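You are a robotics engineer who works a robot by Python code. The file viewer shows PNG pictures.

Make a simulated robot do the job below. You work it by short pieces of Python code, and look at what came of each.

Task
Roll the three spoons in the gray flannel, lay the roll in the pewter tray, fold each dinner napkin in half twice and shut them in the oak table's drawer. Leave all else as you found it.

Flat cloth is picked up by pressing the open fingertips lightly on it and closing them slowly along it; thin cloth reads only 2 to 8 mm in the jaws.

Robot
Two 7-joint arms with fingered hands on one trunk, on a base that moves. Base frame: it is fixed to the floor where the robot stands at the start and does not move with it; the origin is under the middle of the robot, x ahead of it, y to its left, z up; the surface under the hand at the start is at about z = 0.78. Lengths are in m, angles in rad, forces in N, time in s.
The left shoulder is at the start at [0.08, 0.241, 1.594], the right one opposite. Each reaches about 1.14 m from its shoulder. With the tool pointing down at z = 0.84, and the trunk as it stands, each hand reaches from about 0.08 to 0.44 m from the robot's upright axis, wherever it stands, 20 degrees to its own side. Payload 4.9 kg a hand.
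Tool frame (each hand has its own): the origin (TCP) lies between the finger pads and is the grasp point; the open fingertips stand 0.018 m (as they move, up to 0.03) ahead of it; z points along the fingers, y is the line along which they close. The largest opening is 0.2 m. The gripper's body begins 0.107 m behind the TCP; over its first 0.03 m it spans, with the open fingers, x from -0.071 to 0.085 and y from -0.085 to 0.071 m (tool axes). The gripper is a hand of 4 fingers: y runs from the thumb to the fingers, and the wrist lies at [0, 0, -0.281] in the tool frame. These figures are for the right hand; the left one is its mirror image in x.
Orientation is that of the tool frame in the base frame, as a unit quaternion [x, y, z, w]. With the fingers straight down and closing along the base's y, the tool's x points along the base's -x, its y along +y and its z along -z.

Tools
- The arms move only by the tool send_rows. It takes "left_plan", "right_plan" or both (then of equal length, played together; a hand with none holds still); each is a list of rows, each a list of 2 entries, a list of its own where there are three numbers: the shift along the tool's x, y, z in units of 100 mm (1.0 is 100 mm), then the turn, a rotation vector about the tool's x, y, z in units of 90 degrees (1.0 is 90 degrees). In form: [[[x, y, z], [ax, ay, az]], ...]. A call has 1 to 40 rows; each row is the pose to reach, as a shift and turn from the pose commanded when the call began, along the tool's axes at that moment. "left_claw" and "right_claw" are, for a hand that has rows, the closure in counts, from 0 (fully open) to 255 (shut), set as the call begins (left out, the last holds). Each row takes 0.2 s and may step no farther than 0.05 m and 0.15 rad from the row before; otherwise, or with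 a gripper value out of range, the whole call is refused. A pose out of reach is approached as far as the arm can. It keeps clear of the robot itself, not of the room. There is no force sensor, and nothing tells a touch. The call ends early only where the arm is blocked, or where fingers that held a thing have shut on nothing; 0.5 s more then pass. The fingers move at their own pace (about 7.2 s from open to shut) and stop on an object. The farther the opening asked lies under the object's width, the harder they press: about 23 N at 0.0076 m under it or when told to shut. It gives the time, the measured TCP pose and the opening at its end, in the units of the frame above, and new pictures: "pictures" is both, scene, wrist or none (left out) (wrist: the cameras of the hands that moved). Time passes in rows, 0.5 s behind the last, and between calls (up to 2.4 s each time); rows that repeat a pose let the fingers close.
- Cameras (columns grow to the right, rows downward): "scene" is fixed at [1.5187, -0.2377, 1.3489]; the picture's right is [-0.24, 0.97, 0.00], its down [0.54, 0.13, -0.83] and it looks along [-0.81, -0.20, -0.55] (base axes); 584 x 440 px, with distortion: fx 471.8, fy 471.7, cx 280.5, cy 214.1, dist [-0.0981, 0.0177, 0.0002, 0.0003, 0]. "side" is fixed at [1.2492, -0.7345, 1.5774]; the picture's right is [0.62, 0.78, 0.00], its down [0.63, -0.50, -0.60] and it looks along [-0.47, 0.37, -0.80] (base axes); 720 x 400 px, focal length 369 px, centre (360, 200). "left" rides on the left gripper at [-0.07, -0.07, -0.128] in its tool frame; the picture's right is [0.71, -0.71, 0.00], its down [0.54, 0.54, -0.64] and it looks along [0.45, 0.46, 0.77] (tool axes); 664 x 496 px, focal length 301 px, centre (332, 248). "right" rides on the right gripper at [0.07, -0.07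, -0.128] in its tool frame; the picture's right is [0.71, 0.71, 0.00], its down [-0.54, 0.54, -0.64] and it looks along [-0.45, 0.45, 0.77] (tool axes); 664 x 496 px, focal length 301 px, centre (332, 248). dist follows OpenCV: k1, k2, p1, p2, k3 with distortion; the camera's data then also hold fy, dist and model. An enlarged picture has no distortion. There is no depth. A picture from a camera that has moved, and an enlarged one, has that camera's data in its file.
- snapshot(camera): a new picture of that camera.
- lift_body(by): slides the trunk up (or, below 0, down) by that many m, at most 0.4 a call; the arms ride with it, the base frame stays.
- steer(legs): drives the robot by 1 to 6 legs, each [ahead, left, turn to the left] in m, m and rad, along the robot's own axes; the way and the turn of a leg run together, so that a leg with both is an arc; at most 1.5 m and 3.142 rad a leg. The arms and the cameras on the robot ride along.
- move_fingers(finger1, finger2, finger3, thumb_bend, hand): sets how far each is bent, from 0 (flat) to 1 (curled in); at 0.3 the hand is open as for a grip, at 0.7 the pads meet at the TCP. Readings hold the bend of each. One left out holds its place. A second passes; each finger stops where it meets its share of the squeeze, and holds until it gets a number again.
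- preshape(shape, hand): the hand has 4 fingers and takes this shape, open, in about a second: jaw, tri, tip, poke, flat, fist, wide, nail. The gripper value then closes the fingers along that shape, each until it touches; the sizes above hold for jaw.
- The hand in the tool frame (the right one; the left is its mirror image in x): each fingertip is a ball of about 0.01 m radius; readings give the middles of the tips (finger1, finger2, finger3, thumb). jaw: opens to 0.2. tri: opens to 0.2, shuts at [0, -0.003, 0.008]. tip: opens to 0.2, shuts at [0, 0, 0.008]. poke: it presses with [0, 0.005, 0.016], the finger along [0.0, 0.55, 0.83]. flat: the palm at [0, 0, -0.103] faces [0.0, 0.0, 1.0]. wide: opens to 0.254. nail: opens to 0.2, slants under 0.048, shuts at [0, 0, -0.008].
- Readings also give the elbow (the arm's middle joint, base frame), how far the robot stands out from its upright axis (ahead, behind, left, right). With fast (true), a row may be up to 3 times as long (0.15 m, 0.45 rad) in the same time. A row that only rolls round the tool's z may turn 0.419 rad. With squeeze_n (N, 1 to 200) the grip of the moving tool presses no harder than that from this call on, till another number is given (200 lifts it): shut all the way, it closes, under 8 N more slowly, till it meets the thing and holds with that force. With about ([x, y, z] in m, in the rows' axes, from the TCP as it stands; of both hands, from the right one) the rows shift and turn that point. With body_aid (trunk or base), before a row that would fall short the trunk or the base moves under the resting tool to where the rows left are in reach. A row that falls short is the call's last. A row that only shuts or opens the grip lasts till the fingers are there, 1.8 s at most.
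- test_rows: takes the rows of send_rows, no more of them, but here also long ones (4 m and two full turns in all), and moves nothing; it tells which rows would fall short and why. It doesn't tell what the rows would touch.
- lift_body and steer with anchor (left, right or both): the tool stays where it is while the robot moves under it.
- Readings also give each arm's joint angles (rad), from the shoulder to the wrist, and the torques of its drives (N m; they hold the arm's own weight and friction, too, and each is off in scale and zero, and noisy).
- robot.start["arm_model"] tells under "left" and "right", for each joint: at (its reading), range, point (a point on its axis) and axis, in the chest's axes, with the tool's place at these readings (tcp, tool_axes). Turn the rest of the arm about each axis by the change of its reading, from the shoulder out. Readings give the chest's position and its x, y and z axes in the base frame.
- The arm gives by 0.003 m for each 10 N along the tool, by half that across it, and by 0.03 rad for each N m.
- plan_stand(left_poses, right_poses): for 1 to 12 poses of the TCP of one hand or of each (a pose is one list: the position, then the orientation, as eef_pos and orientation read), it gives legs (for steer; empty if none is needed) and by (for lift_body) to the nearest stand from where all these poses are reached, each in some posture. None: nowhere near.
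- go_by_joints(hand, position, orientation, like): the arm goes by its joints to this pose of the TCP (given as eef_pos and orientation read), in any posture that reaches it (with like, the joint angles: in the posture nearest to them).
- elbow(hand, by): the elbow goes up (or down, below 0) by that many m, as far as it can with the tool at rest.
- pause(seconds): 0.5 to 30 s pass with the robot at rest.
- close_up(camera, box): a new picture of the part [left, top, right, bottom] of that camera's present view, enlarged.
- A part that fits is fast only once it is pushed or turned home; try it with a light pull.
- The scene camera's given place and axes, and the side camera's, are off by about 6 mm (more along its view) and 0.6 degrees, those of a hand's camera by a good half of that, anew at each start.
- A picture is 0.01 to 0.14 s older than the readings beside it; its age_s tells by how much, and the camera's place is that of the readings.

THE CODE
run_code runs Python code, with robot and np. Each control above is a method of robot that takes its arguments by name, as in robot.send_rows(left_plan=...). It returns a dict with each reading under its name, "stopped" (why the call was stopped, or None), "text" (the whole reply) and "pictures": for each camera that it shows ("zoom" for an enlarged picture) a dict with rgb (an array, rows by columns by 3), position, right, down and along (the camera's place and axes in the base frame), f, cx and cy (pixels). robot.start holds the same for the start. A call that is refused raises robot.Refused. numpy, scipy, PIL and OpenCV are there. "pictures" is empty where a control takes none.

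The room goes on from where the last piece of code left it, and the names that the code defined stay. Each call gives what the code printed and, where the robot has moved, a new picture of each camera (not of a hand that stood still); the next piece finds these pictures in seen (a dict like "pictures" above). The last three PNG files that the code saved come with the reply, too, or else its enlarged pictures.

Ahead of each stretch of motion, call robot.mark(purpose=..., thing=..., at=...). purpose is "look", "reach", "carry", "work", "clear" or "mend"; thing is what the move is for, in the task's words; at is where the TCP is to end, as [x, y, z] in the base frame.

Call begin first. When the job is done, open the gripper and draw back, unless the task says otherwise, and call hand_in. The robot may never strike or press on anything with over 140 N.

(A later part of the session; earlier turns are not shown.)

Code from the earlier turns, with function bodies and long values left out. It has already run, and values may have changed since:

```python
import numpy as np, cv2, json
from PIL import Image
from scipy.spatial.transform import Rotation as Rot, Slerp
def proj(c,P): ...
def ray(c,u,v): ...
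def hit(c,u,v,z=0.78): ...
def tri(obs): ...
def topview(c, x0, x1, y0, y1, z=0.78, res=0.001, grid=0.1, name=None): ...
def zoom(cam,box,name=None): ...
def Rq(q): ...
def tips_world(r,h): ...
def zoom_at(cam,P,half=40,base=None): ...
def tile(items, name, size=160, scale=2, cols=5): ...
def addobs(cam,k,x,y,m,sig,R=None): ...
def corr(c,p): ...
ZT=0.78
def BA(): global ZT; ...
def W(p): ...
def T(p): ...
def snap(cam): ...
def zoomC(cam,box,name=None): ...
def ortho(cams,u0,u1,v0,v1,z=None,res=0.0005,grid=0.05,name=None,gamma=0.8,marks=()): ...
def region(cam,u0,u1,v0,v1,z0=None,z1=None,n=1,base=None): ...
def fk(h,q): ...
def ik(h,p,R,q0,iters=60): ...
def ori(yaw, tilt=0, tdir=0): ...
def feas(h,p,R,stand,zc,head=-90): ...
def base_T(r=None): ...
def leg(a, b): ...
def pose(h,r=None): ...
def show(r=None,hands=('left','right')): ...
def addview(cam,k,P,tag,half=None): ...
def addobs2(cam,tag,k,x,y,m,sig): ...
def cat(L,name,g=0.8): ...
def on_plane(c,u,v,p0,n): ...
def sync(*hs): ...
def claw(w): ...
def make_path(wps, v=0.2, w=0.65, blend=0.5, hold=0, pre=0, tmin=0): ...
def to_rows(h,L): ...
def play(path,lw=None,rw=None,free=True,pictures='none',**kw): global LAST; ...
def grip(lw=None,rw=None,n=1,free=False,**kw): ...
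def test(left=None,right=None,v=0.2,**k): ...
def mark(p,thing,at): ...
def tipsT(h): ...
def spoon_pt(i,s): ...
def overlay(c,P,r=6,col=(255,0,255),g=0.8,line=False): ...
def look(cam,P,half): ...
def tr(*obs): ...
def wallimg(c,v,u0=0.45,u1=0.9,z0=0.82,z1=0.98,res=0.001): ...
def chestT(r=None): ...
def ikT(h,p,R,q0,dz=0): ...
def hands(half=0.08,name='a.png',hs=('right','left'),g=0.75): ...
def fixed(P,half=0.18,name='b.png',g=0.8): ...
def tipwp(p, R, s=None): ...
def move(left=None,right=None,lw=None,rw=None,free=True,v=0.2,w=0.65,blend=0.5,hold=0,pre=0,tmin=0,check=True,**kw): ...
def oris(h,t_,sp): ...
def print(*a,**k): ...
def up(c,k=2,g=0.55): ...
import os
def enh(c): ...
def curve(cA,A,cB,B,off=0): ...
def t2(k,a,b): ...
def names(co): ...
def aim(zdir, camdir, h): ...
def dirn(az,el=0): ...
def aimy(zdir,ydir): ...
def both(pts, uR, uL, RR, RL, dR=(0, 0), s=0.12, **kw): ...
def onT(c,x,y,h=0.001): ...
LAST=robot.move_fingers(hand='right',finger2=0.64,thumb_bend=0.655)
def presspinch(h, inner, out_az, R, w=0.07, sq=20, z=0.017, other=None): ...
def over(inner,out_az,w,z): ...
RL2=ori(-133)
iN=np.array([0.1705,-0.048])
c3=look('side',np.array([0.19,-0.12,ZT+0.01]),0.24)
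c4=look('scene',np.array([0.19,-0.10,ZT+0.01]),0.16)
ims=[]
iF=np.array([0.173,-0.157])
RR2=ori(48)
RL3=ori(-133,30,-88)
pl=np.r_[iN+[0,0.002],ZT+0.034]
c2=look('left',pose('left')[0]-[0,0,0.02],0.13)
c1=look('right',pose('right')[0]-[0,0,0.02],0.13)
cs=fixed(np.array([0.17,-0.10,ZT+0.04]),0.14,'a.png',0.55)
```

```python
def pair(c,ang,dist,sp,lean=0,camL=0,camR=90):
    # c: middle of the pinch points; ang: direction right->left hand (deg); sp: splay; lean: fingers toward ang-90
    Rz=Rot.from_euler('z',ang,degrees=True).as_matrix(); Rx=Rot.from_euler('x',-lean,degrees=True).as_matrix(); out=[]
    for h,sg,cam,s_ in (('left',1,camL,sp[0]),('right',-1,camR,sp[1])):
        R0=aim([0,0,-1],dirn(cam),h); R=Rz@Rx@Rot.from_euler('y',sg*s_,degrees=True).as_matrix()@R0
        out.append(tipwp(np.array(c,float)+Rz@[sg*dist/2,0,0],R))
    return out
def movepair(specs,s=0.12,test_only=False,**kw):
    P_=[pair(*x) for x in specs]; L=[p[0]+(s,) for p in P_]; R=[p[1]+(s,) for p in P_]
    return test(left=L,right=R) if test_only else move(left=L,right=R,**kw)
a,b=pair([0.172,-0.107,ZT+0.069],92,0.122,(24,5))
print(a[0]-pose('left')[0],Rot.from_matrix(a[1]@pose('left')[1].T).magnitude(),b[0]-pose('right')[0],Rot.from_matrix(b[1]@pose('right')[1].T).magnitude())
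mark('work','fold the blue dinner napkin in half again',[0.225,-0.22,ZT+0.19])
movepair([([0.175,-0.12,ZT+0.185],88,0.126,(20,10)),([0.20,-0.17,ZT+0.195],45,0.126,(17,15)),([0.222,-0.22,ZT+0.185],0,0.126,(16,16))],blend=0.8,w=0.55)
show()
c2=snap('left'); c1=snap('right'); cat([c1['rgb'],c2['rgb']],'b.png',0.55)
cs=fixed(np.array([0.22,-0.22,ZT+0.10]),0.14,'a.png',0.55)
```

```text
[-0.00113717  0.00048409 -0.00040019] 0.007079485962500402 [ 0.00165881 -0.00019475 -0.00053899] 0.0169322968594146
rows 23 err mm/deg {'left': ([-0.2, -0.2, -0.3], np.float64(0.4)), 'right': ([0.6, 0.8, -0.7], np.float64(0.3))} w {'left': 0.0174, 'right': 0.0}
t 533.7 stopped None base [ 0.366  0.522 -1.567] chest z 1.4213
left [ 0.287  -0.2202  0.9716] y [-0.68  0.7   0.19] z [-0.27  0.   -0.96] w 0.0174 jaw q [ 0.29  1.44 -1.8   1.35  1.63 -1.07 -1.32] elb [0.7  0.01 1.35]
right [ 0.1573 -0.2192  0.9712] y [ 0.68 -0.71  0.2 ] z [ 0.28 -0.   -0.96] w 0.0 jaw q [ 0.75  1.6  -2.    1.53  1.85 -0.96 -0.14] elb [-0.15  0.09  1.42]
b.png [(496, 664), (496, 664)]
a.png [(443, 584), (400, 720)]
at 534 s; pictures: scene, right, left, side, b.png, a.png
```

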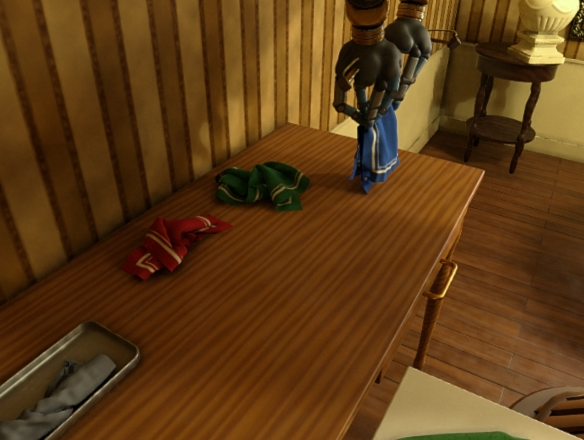

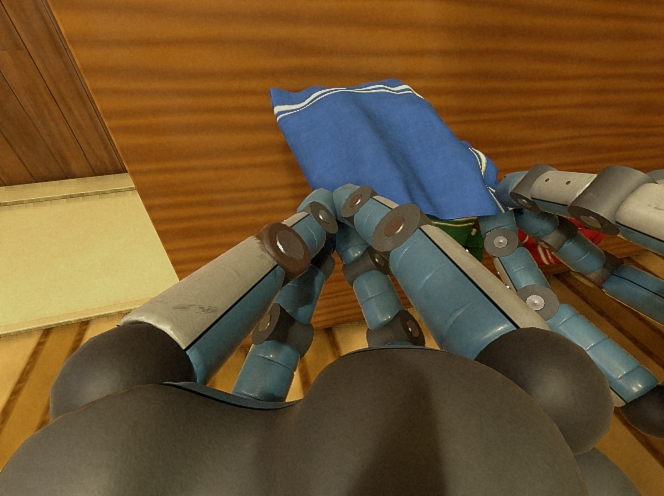

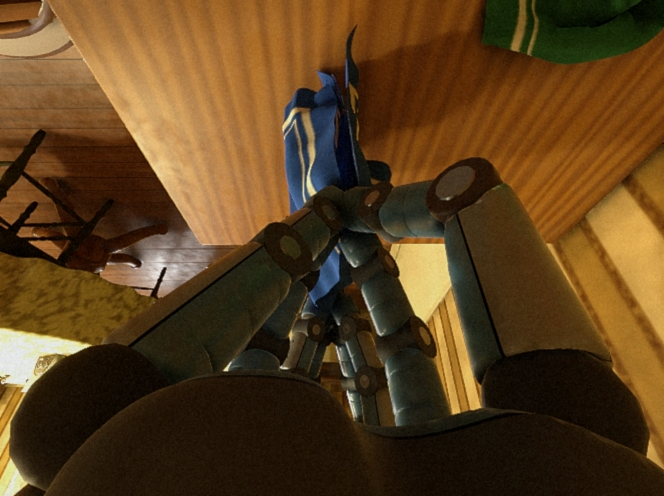

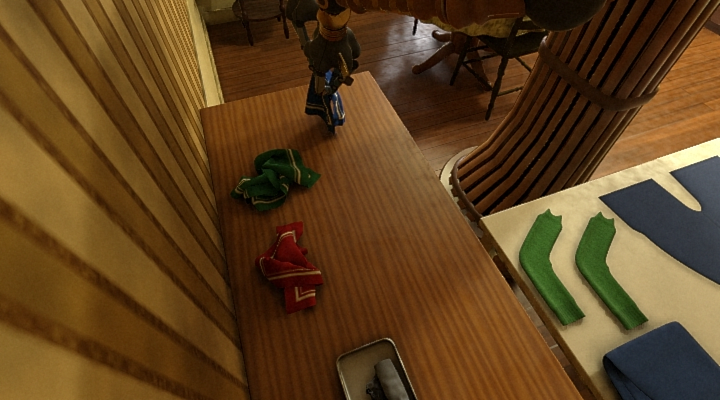

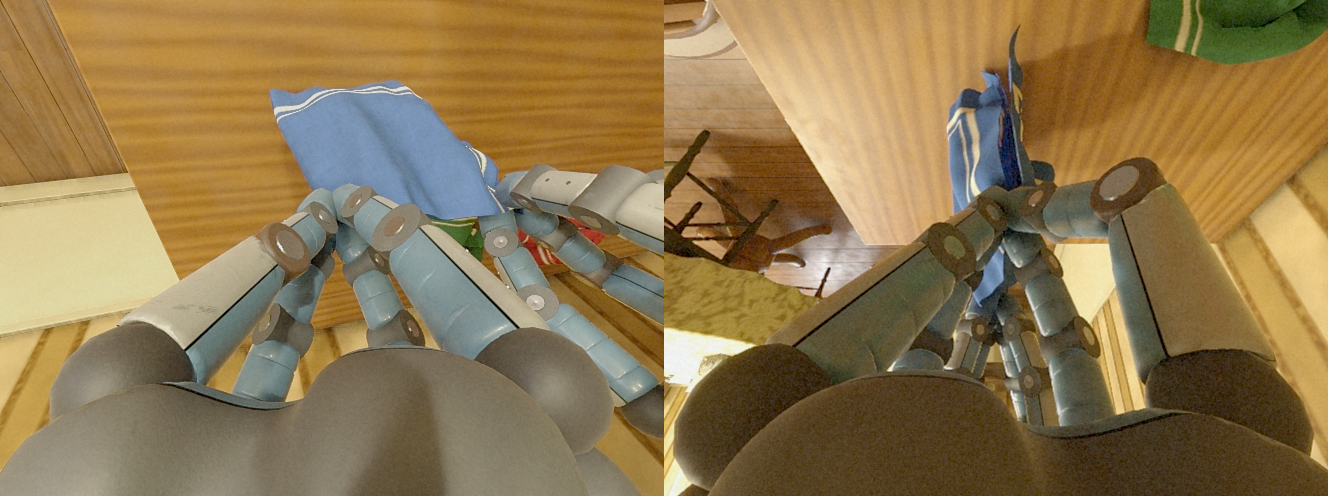

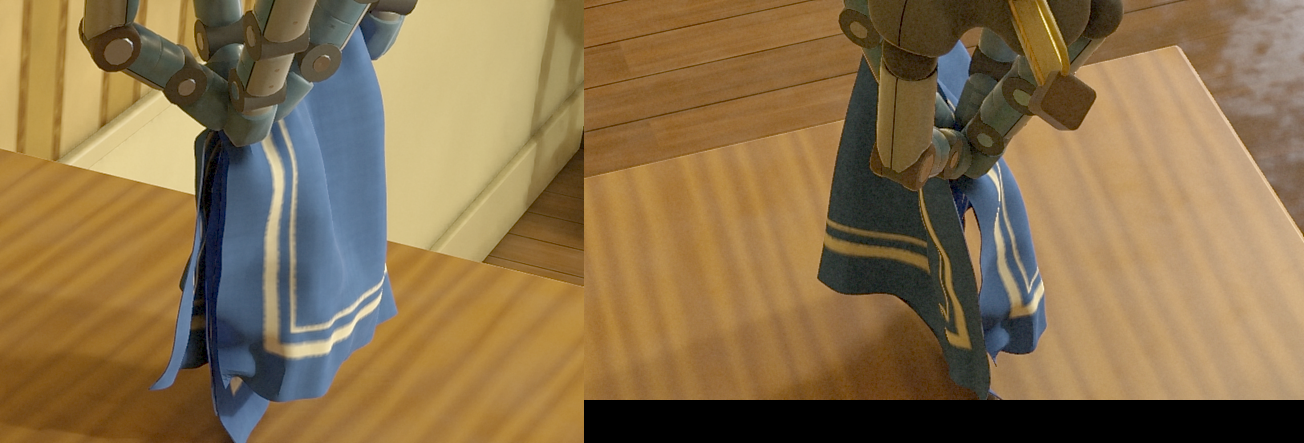

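```python
mark('work','fold the blue dinner napkin in half again',[0.222,0.02,ZT+0.02])
movepair([([0.222,-0.205,ZT+0.152],0,0.127,(16,16),4),([0.222,-0.14,ZT+0.130],0,0.127,(16,16),15),([0.222,-0.06,ZT+0.078],0,0.127,(16,16),30),([0.222,0.017,ZT+0.020],0,0.127,(16,16),45)],s=0.1,blend=0.6)
show()
c2=snap('left'); c1=snap('right'); cat([c1['rgb'],c2['rgb']],'b.png',0.55)
cs=fixed(np.array([0.22,-0.06,ZT+0.02]),0.13,'a.png',0.55)
```

```text
rows 19 err mm/deg {'left': ([-0.1, 0.7, 0.2], np.float64(0.3)), 'right': ([-0.7, 0.1, 0.5], np.float64(0.3))} w {'left': 0.0174, 'right': 0.0}
t 538.5 stopped None base [ 0.366  0.522 -1.567] chest z 1.4239
left [0.2876 0.0232 0.8048] y [-0.68  0.64 -0.36] z [-0.28 -0.68 -0.68] w 0.0174 jaw q [ 0.41  1.02 -2.34  1.98 -0.15 -1.34 -0.26] elb [0.73 0.1  1.16]
right [0.1556 0.0226 0.8051] y [ 0.68 -0.36  0.63] z [ 0.28 -0.68 -0.68] w 0.0 jaw q [ 1.56  1.04 -2.56  2.14 -0.27 -0.71  0.66] elb [-0.24  0.41  1.17]
b.png [(496, 664), (496, 664)]
a.png [(443, 584), (400, 720)]
at 538 s; pictures: scene, right, left, side, b.png, a.png
```

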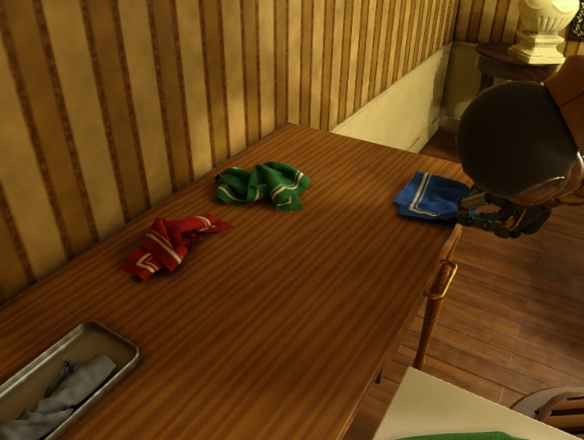

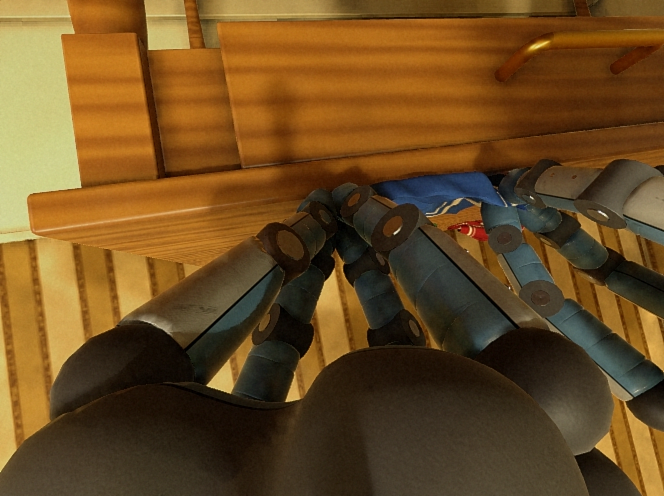

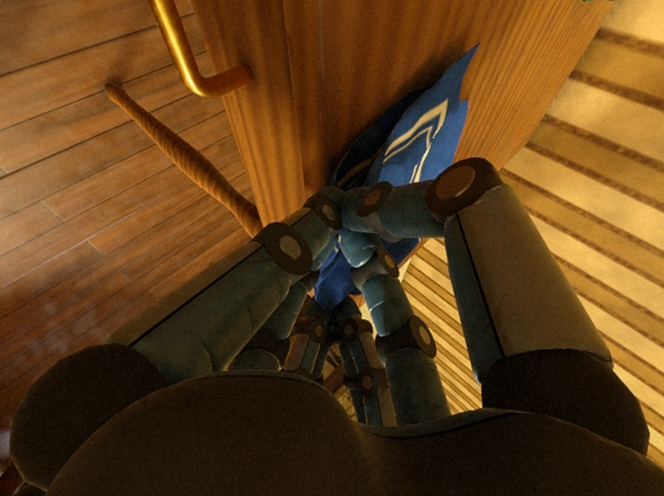

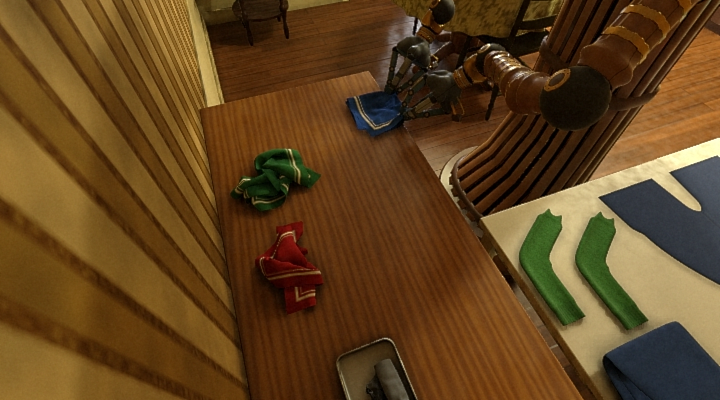

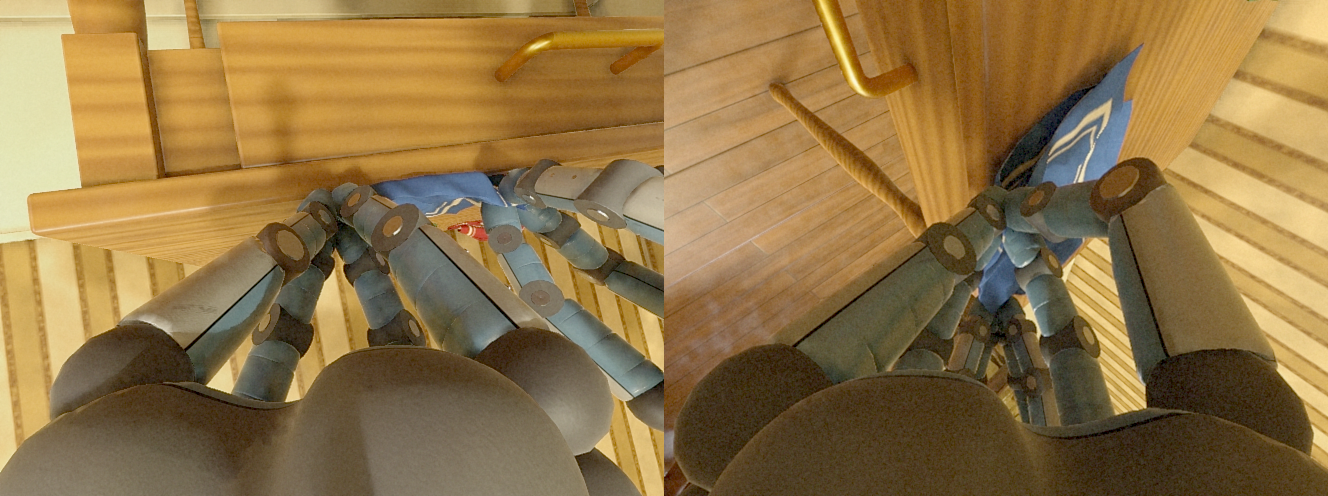

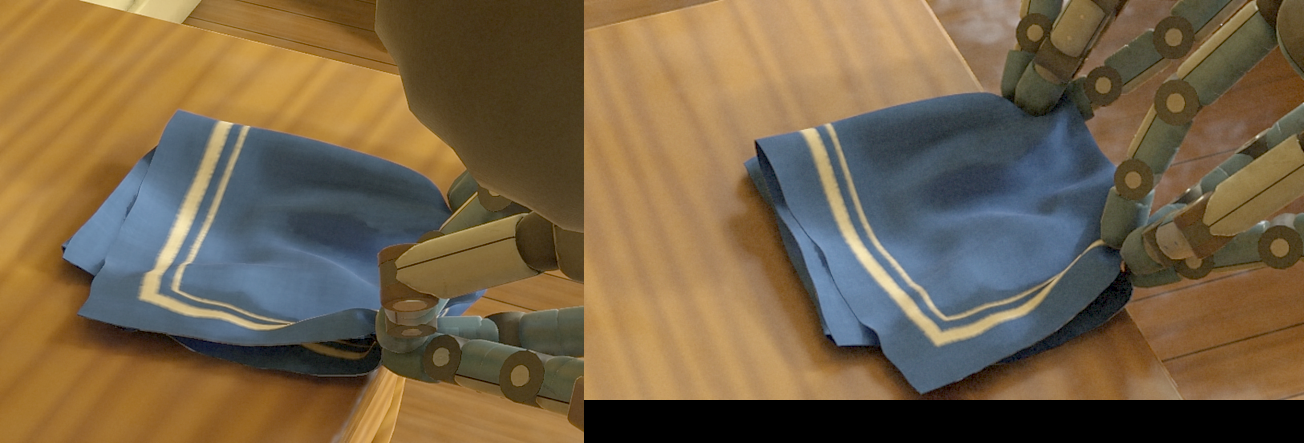

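```python
import inspect
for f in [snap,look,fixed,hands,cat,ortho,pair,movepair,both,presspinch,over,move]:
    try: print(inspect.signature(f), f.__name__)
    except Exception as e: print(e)
show()
fixed([0.22,-0.06,ZT],0.16,'a.png',0.8)
hands('b.png')
```

```text
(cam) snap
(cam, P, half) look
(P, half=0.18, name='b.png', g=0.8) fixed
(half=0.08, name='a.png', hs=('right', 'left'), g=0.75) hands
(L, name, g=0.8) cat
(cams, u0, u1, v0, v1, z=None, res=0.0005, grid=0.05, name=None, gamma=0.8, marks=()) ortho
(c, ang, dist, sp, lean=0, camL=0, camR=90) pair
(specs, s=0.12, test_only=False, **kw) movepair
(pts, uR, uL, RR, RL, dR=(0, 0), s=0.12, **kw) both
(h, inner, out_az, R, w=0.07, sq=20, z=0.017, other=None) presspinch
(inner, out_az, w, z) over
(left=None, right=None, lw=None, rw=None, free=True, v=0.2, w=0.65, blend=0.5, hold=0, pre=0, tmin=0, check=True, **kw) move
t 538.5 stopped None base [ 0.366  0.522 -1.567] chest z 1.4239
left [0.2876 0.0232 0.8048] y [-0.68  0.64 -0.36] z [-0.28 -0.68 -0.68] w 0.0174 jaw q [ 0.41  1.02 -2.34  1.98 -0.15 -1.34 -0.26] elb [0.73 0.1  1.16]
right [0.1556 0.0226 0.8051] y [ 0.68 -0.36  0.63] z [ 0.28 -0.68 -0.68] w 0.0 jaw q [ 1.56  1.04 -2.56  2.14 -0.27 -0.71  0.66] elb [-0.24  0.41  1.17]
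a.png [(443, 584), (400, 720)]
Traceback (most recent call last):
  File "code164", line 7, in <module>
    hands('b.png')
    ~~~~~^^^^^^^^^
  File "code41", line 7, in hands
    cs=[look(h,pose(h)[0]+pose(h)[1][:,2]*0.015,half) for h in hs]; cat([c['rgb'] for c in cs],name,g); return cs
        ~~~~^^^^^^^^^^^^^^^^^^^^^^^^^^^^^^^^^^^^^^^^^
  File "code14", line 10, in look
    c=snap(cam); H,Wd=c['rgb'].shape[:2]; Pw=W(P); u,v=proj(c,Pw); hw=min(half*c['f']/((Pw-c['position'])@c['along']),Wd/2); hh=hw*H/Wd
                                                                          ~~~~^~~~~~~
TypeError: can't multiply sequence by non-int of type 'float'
at 538 s; pictures: a.png
```

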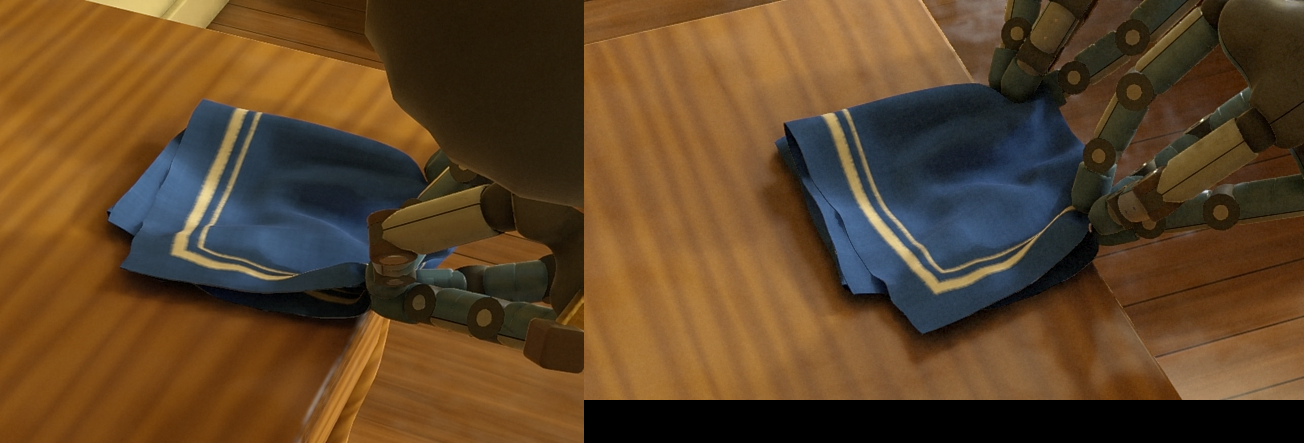

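```python
cs=[look('scene',[0.24,-0.08,ZT],0.12),look('side',[0.24,-0.08,ZT],0.12)]
ortho(cs,0.08,0.38,-0.22,0.08,z=ZT+0.004,res=0.0005,name='a.png',gamma=0.6)
cl=snap('left'); cr=snap('right')
cat([cl['rgb'],cr['rgb']],'b.png',0.6)
c1=look('scene',[0.27,-0.1,ZT],0.07); c2=look('side',[0.27,-0.1,ZT],0.07)
cat([c1['rgb'],c2['rgb']],'c.png',0.5)
```

```text
b.png [(496, 664), (496, 664)]
c.png [(443, 584), (400, 720)]
at 538 s; pictures: a.png, b.png, c.png
```

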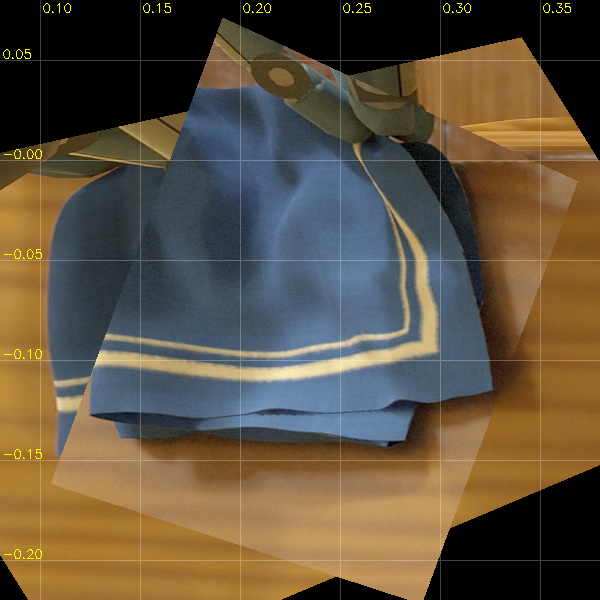

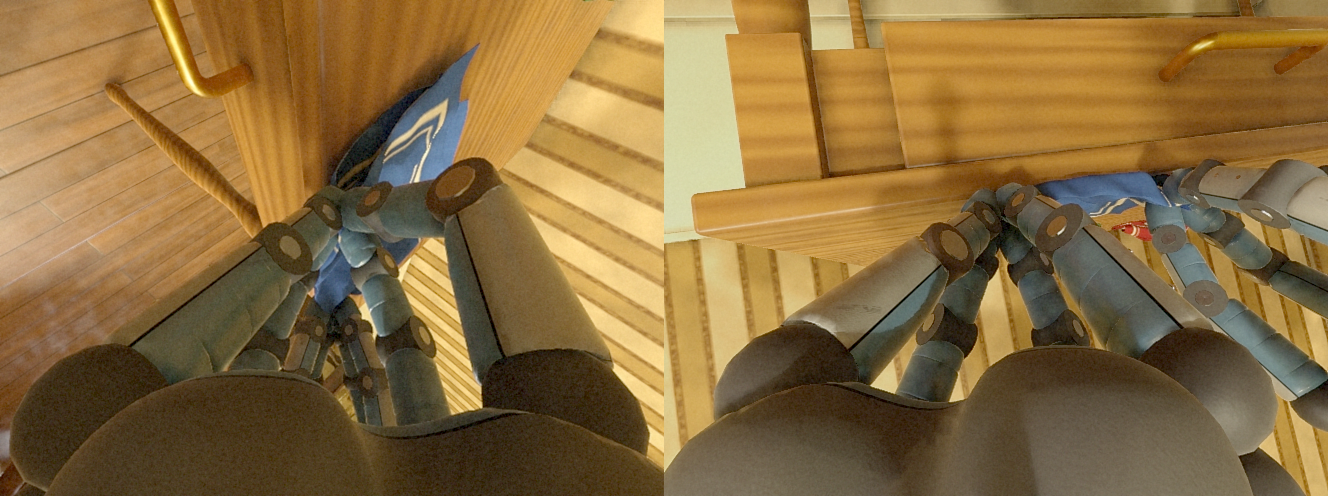

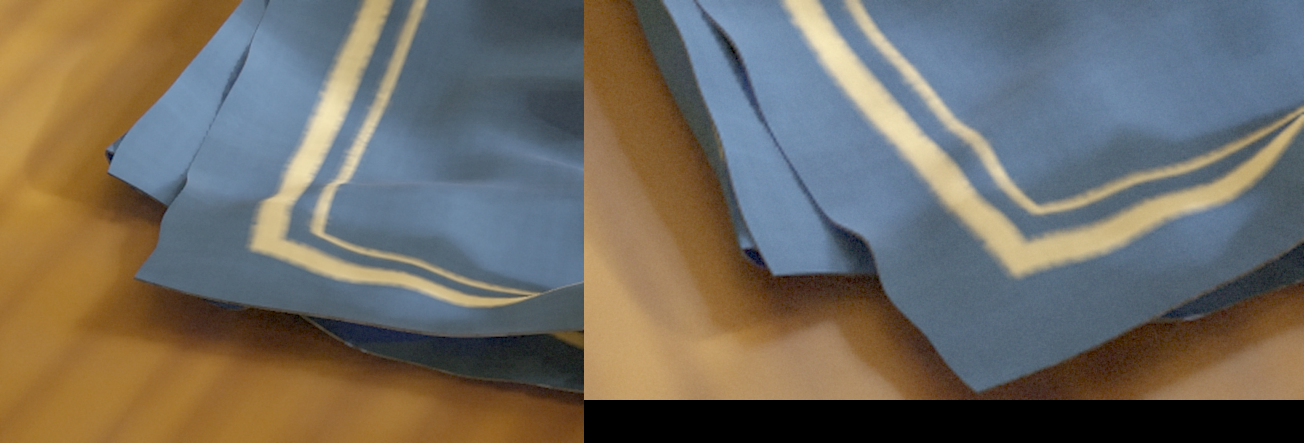

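```python
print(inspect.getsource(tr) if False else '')
print(tr((c1,135,278),(c2,978-584,391)))
print(tr((c1,109,173),(c2,773-584,275)))
print(tr((c1,106,150),(c2,742-584,252)))
c1=look('scene',[0.14,-0.13,ZT],0.06); c2=look('side',[0.14,-0.13,ZT],0.06)
cat([c1['rgb'],c2['rgb']],'a.png',0.5)
c3=look('scene',[0.30,-0.04,ZT],0.06); c4=look('side',[0.30,-0.04,ZT],0.06)
cat([c3['rgb'],c4['rgb']],'b.png',0.45)
c5=look('left',[0.30,-0.06,ZT],0.06)
cat([c5['rgb']],'c.png',0.45)
```

```text
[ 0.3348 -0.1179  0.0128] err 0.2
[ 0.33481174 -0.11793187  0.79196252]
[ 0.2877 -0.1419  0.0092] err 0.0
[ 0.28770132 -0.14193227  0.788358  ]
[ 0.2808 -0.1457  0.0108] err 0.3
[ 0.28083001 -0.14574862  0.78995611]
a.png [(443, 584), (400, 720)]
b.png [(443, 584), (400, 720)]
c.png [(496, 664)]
at 538 s; pictures: a.png, b.png, c.png
```

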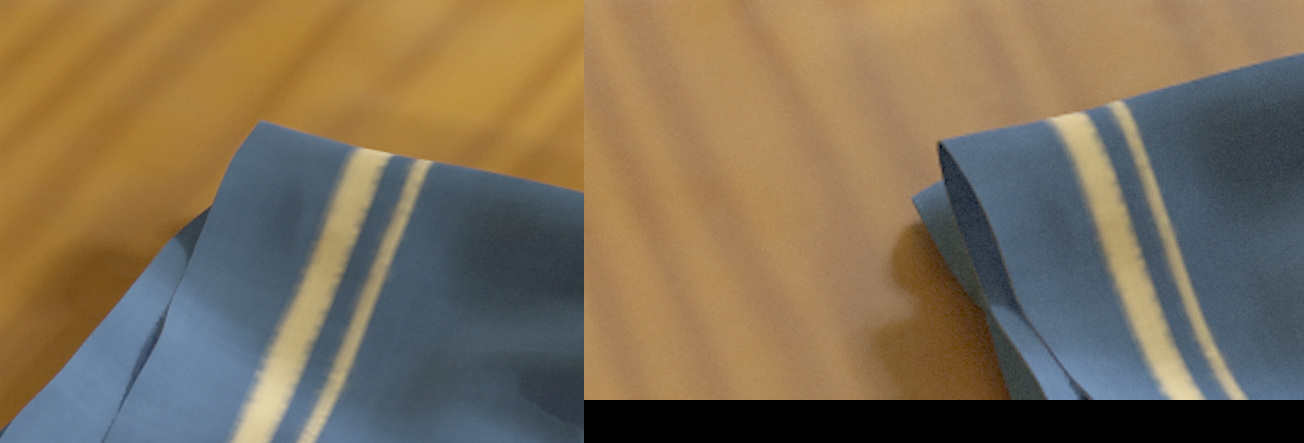

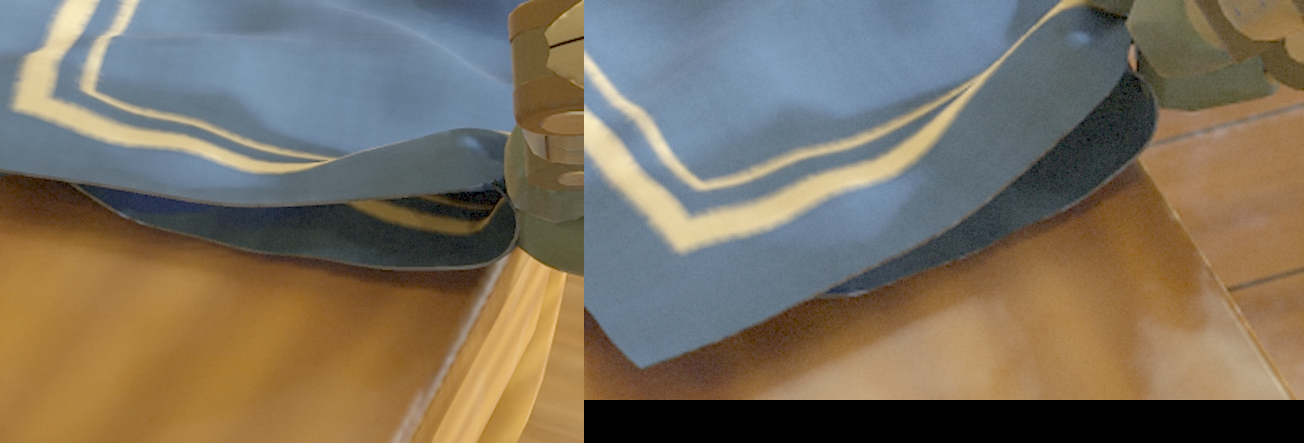

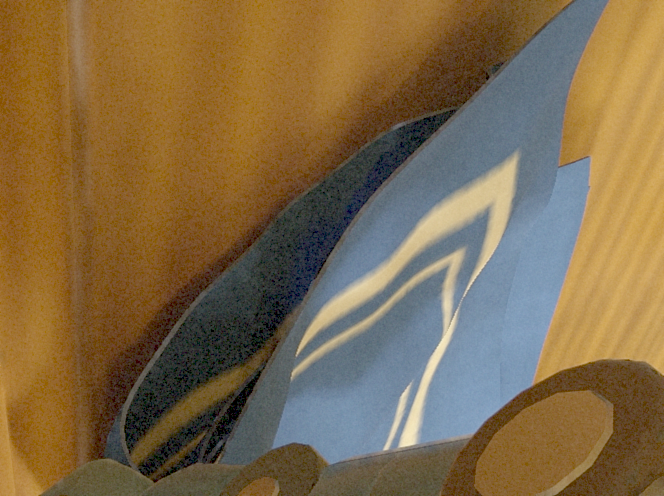

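```python
specs=[([0.222,0.012,ZT+0.09],0,0.128,(16,16),35),([0.222,-0.02,ZT+0.17],0,0.130,(16,16),22),([0.222,-0.10,ZT+0.215],0,0.131,(16,16),15),([0.222,-0.27,ZT+0.215],0,0.131,(16,16),15)]
print(movepair(specs,test_only=True))
```

```text
TEST 21 every row is in reach
left fingertips at the last pose, as now bent (base frame): [[0.547, -0.329, 0.99], [0.54, -0.32, 0.998], [0.531, -0.335, 0.998], [0.55, -0.34, 1.001]]
right fingertips at the last pose, as now bent (base frame): [[0.426, -0.281, 0.99], [0.42, -0.296, 0.997], [0.409, -0.292, 0.991], [0.412, -0.28, 0.988]]
{'stopped': None, 'text': 'every row is in reach\nleft fingertips at the last pose, as now bent (base frame): [[0.547, -0.329, 0.99], [0.54, -0.32, 0.998], [0.531, -0.335, 0.998], [0.55, -0.34, 1.001]]\nright fingertips at the last pose, as now bent (base frame): [[0.426, -0.281, 0.99], [0.42, -0.296, 0.997], [0.409, -0.292, 0.991], [0.412, -0.28, 0.988]]', 'every row is in reach': '', 'left fingertips at the last pose, as now bent (base frame)': [[0.547, -0.329, 0.99], [0.54, -0.32, 0.998], [0.531, -0.335, 0.998], [0.55, -0.34, 1.001]], 'right fingertips at the last pose, as now bent (base frame)': [[0.426, -0.281, 0.99], [0.42, -0.296, 0.997], [0.409, -0.292, 0.991], [0.412, -0.28, 0.988]], 'pictures': {}}
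at 538 s; pictures: scene, side
```

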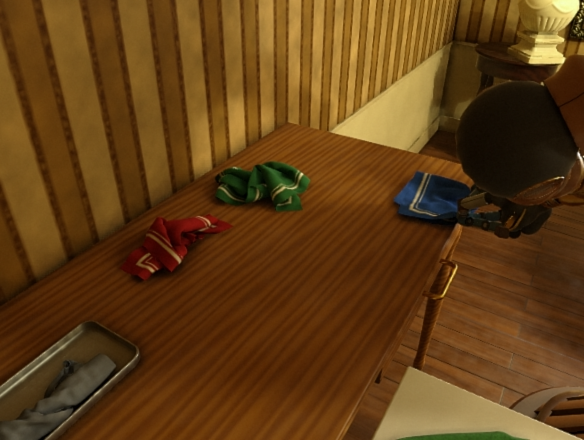

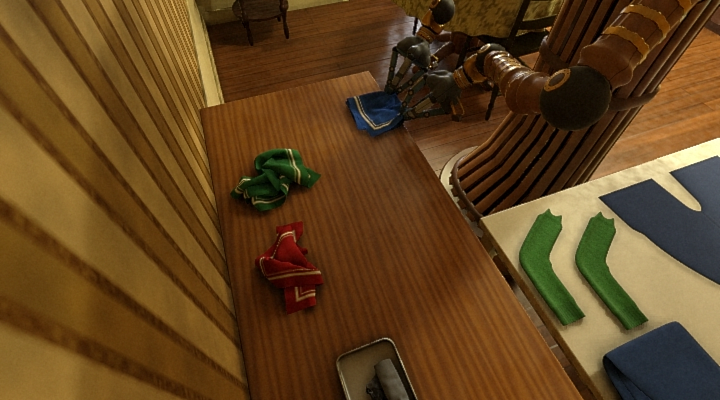

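```python
mark('mend','blue dinner napkin',[0.222,-0.27,ZT+0.215])
movepair(specs,s=0.14)
show()
c1=look('scene',[0.24,-0.28,ZT+0.12],0.17); c2=look('side',[0.24,-0.28,ZT+0.12],0.2)
cat([c1['rgb'],c2['rgb']],'a.png',0.6)
cl=snap('left'); cr=snap('right')
cat([cl['rgb'],cr['rgb']],'b.png',0.6)
```

```text
rows 18 err mm/deg {'left': ([0.0, 0.9, 1.3], np.float64(0.2)), 'right': ([-0.8, -0.2, 1.0], np.float64(0.3))} w {'left': 0.0174, 'right': 0.0}
t 542.6 stopped None base [ 0.366  0.522 -1.567] chest z 1.4233
left [ 0.2897 -0.2671  1.0029] y [-0.68  0.74  0.  ] z [-0.28 -0.25 -0.93] w 0.0174 jaw q [ 0.34  1.42 -1.75  1.46  1.3  -1.01 -1.2 ] elb [0.72 0.02 1.35]
right [ 0.1535 -0.2682  1.0026] y [ 0.68 -0.63  0.38] z [ 0.28 -0.25 -0.93] w 0.0 jaw q [ 0.79  1.64 -2.    1.62  1.63 -0.75 -0.02] elb [-0.16  0.1   1.44]
a.png [(443, 584), (400, 720)]
b.png [(496, 664), (496, 664)]
at 543 s; pictures: scene, right, left, side, a.png, b.png
```

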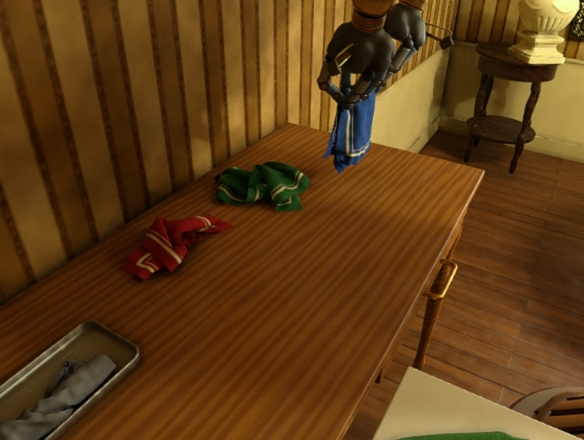

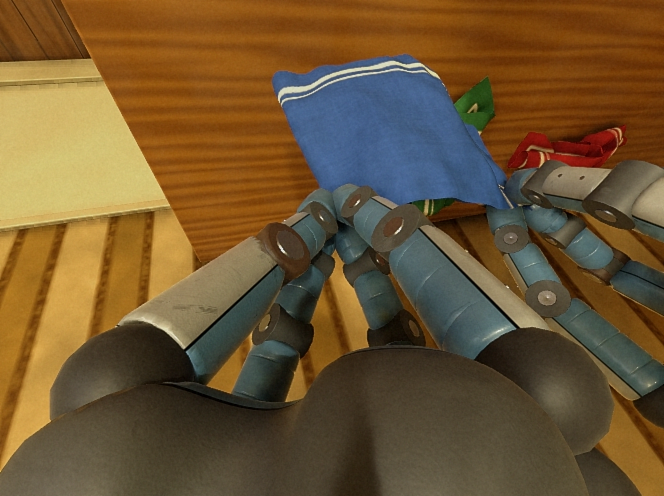

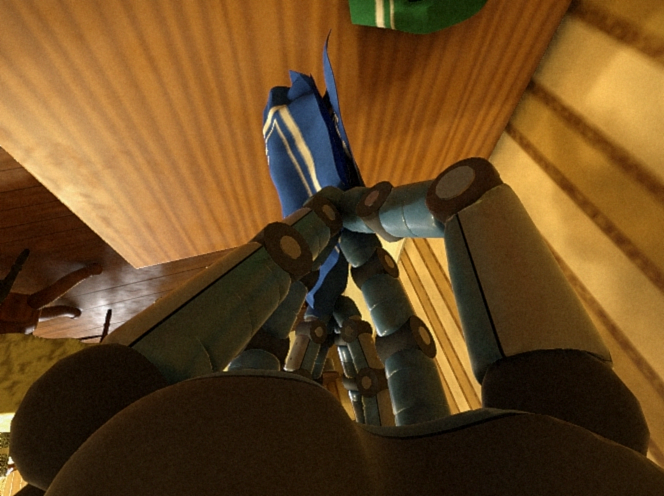

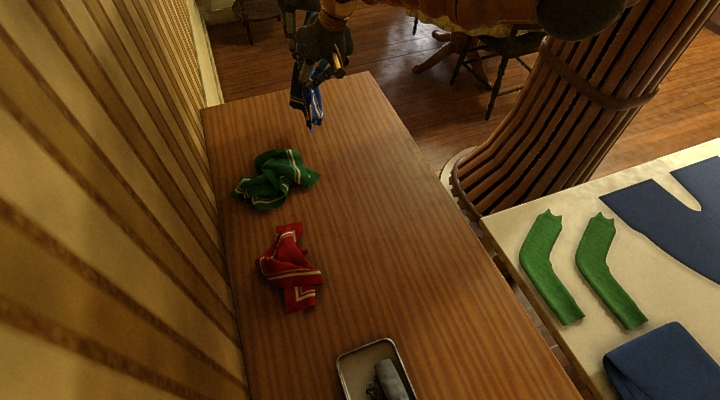

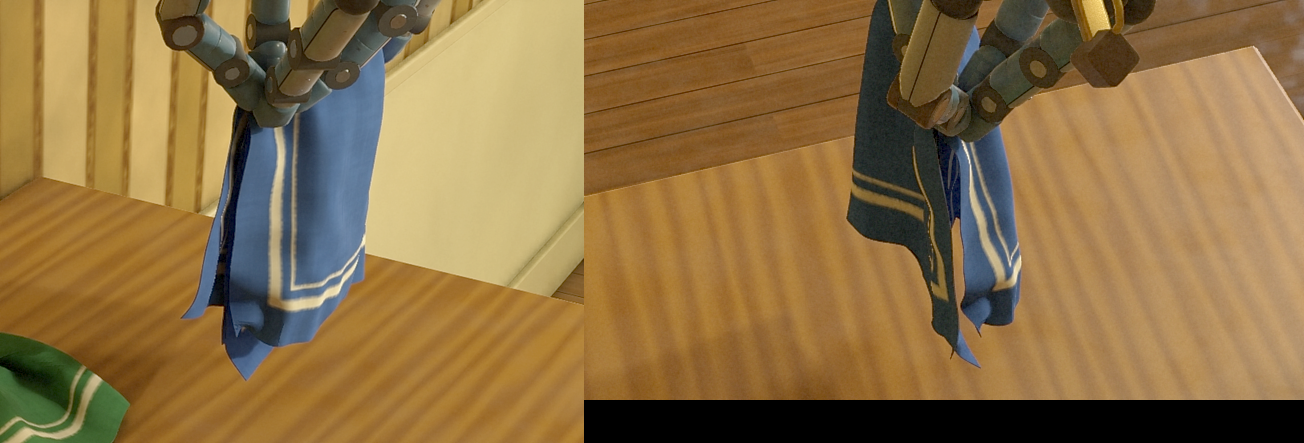

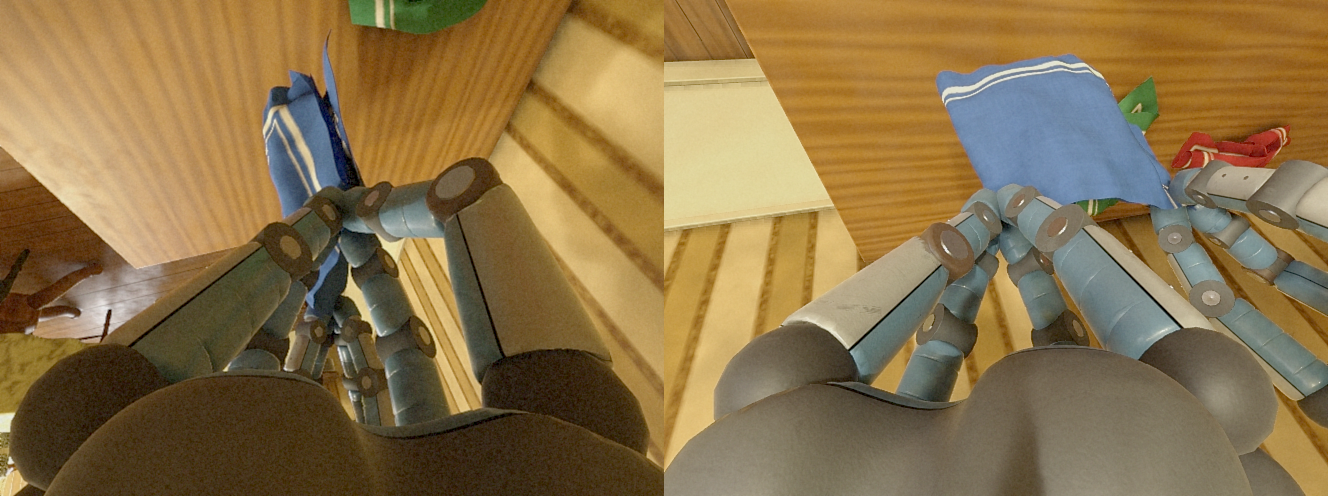

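```python
c1=look('scene',[0.29,-0.28,ZT+0.06],0.06); c2=look('side',[0.29,-0.28,ZT+0.06],0.07)
cat([c1['rgb'],c2['rgb']],'a.png',0.55)
c3=look('left',[0.29,-0.28,ZT+0.07],0.07); c4=look('right',[0.24,-0.28,ZT+0.07],0.12)
cat([c3['rgb'],c4['rgb']],'b.png',0.55)
```

```text
a.png [(443, 584), (400, 720)]
b.png [(496, 664), (496, 664)]
at 543 s; pictures: a.png, b.png
```

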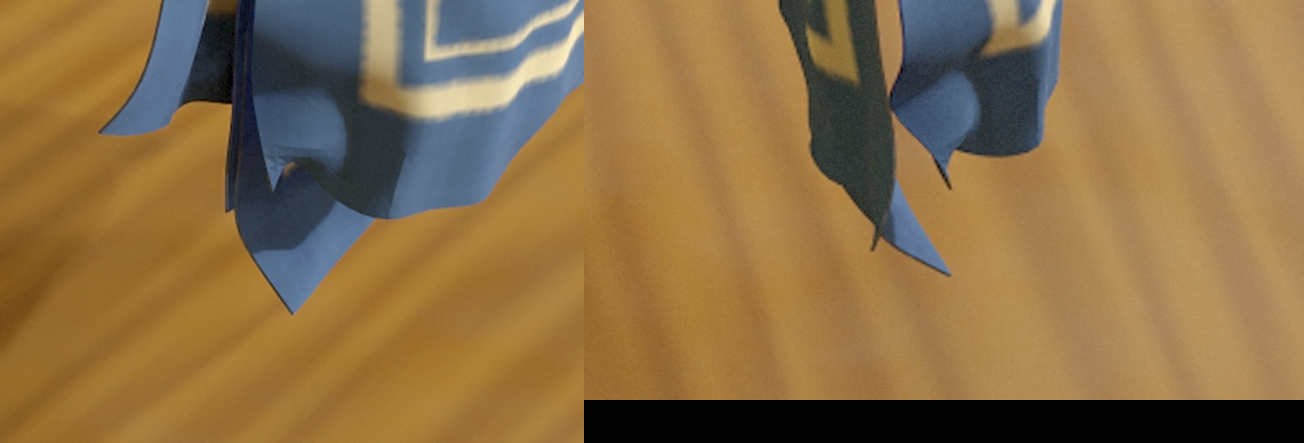

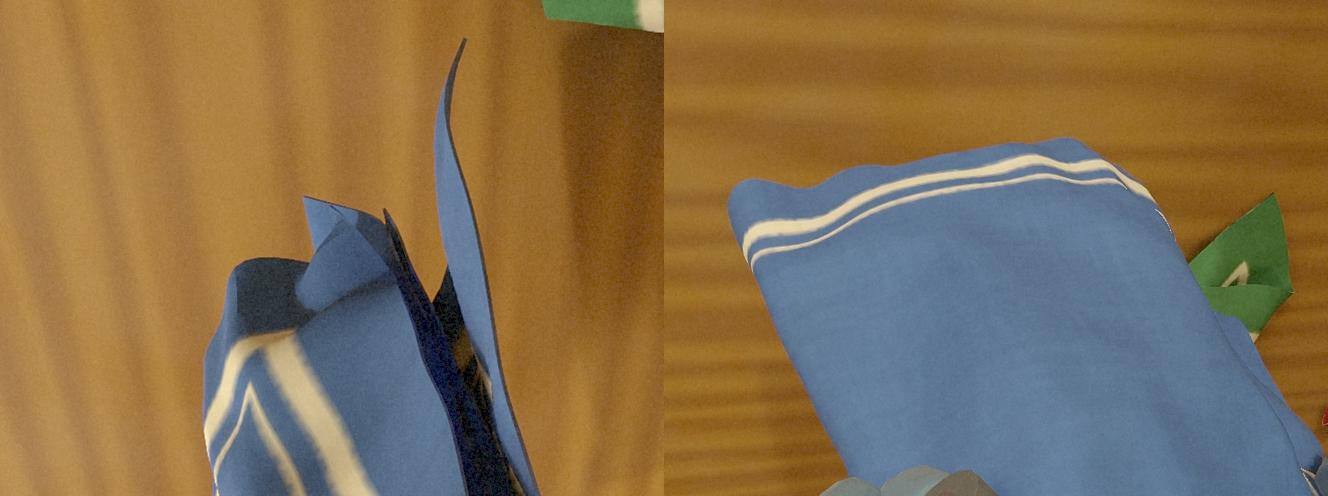

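```python
tr((c1,100,133),(c2,873-584,250),(c3,465,39))
tr((c1,228,211),(c3,387,208))
tr((c1,293,314),(c2,950-584,275),(c3,304,197))
tr((c1,274,190),(c2,951-584,188),(c3,335,207))
print(tipsT('left')); print(tipsT('right'))
```

```text
[ 0.3341 -0.3031  0.0933] err 0.3
[ 0.2911 -0.2942  0.0592] err 0.1
[ 0.2848 -0.2798  0.0358] err 0.4
[ 0.299  -0.2805  0.0713] err 0.6
[[ 0.29408015 -0.270629    0.99046798]
 [ 0.2847423  -0.26296153  0.99788043]
 [ 0.28099606 -0.28124759  0.9982347 ]
 [ 0.301579   -0.2799666   1.00120653]]
[[ 0.16425304 -0.26352656  0.99061536]
 [ 0.16367662 -0.27854042  0.99682679]
 [ 0.15194081 -0.27911159  0.99101005]
 [ 0.15190898 -0.26653781  0.98819951]]
at 543 s; pictures: none, as the robot has not moved
```

```python
uc=0.088
specs=[([0.13,-0.315,ZT+0.205],0,0.131,(16,16),22),([uc,-0.30,ZT+0.192],0,0.131,(16,16),28),([uc,-0.20,ZT+0.158],0,0.131,(16,16),35),([uc,-0.12,ZT+0.115],0,0.130,(16,16),42),([uc,-0.04,ZT+0.06],0,0.129,(16,16),45),([uc,0.024,ZT+0.020],0,0.128,(16,16),45)]
r=movepair(specs,test_only=True)
print(r['text'][:200])
```

```text
TEST 25 every row is in reach
left fingertips at the last pose, as now bent (base frame): [[0.51, -0.011, 0.795], [0.504, 0.001, 0.798], [0.495, -0.011, 0.807], [0.514, -0.016, 0.809]]
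right fingertips at the last pose, as now bent (base frame): [[0.393, 0.037, 0.793], [0.389, 0.027, 0.806], [0.377, 0.028, 0.801], [0.38, 0.037, 0.793]]
every row is in reach
left fingertips at the last pose, as now bent (base frame): [[0.51, -0.011, 0.795], [0.504, 0.001, 0.798], [0.495, -0.011, 0.807], [0.514, -0.016, 0.809]]
right fingertips at the
at 543 s; pictures: scene, side
```

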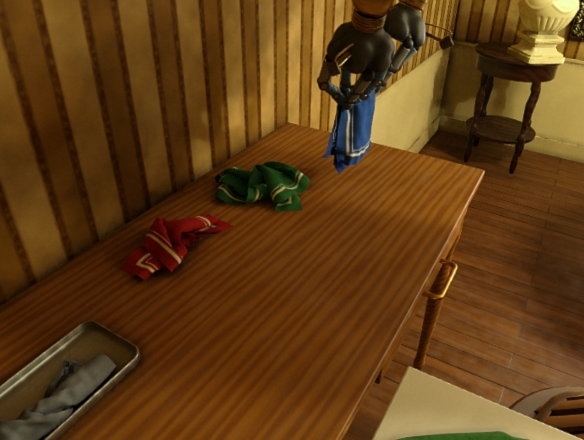

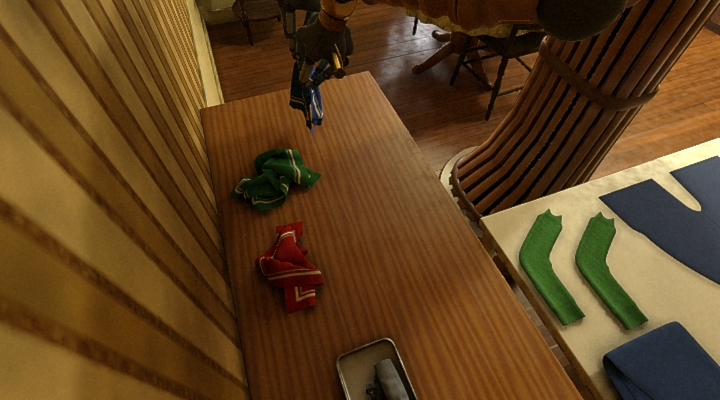

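```python
mark('carry','blue dinner napkin',[uc,0.024,ZT+0.02])
movepair(specs,s=0.14)
show()
c1=look('scene',[0.11,-0.07,ZT],0.14); c2=look('side',[0.11,-0.07,ZT],0.16)
cat([c1['rgb'],c2['rgb']],'a.png',0.6)
c3=look('left',[0.17,-0.07,ZT],0.09); cr=snap('right')
cat([c3['rgb'],cr['rgb']],'b.png',0.55)
```

```text
rows 22 err mm/deg {'left': ([0.5, -0.5, -0.4], np.float64(0.2)), 'right': ([1.3, 1.4, 0.3], np.float64(0.3))} w {'left': 0.0174, 'right': 0.0}
t 548.3 stopped None base [ 0.366  0.522 -1.567] chest z 1.4234
left [0.1547 0.0289 0.8042] y [-0.68  0.64 -0.36] z [-0.28 -0.68 -0.68] w 0.0174 jaw q [ 0.03  1.   -2.14  1.77  0.01 -1.39 -0.2 ] elb [0.59 0.08 1.16]
right [0.0231 0.0309 0.8049] y [ 0.68 -0.37  0.64] z [ 0.28 -0.68 -0.68] w 0.0 jaw q [ 1.87  1.11 -2.48  2.07  0.13 -0.39  0.16] elb [-0.25  0.53  1.2 ]
a.png [(443, 584), (400, 720)]
b.png [(496, 664), (496, 664)]
at 548 s; pictures: scene, right, left, side, a.png, b.png
```

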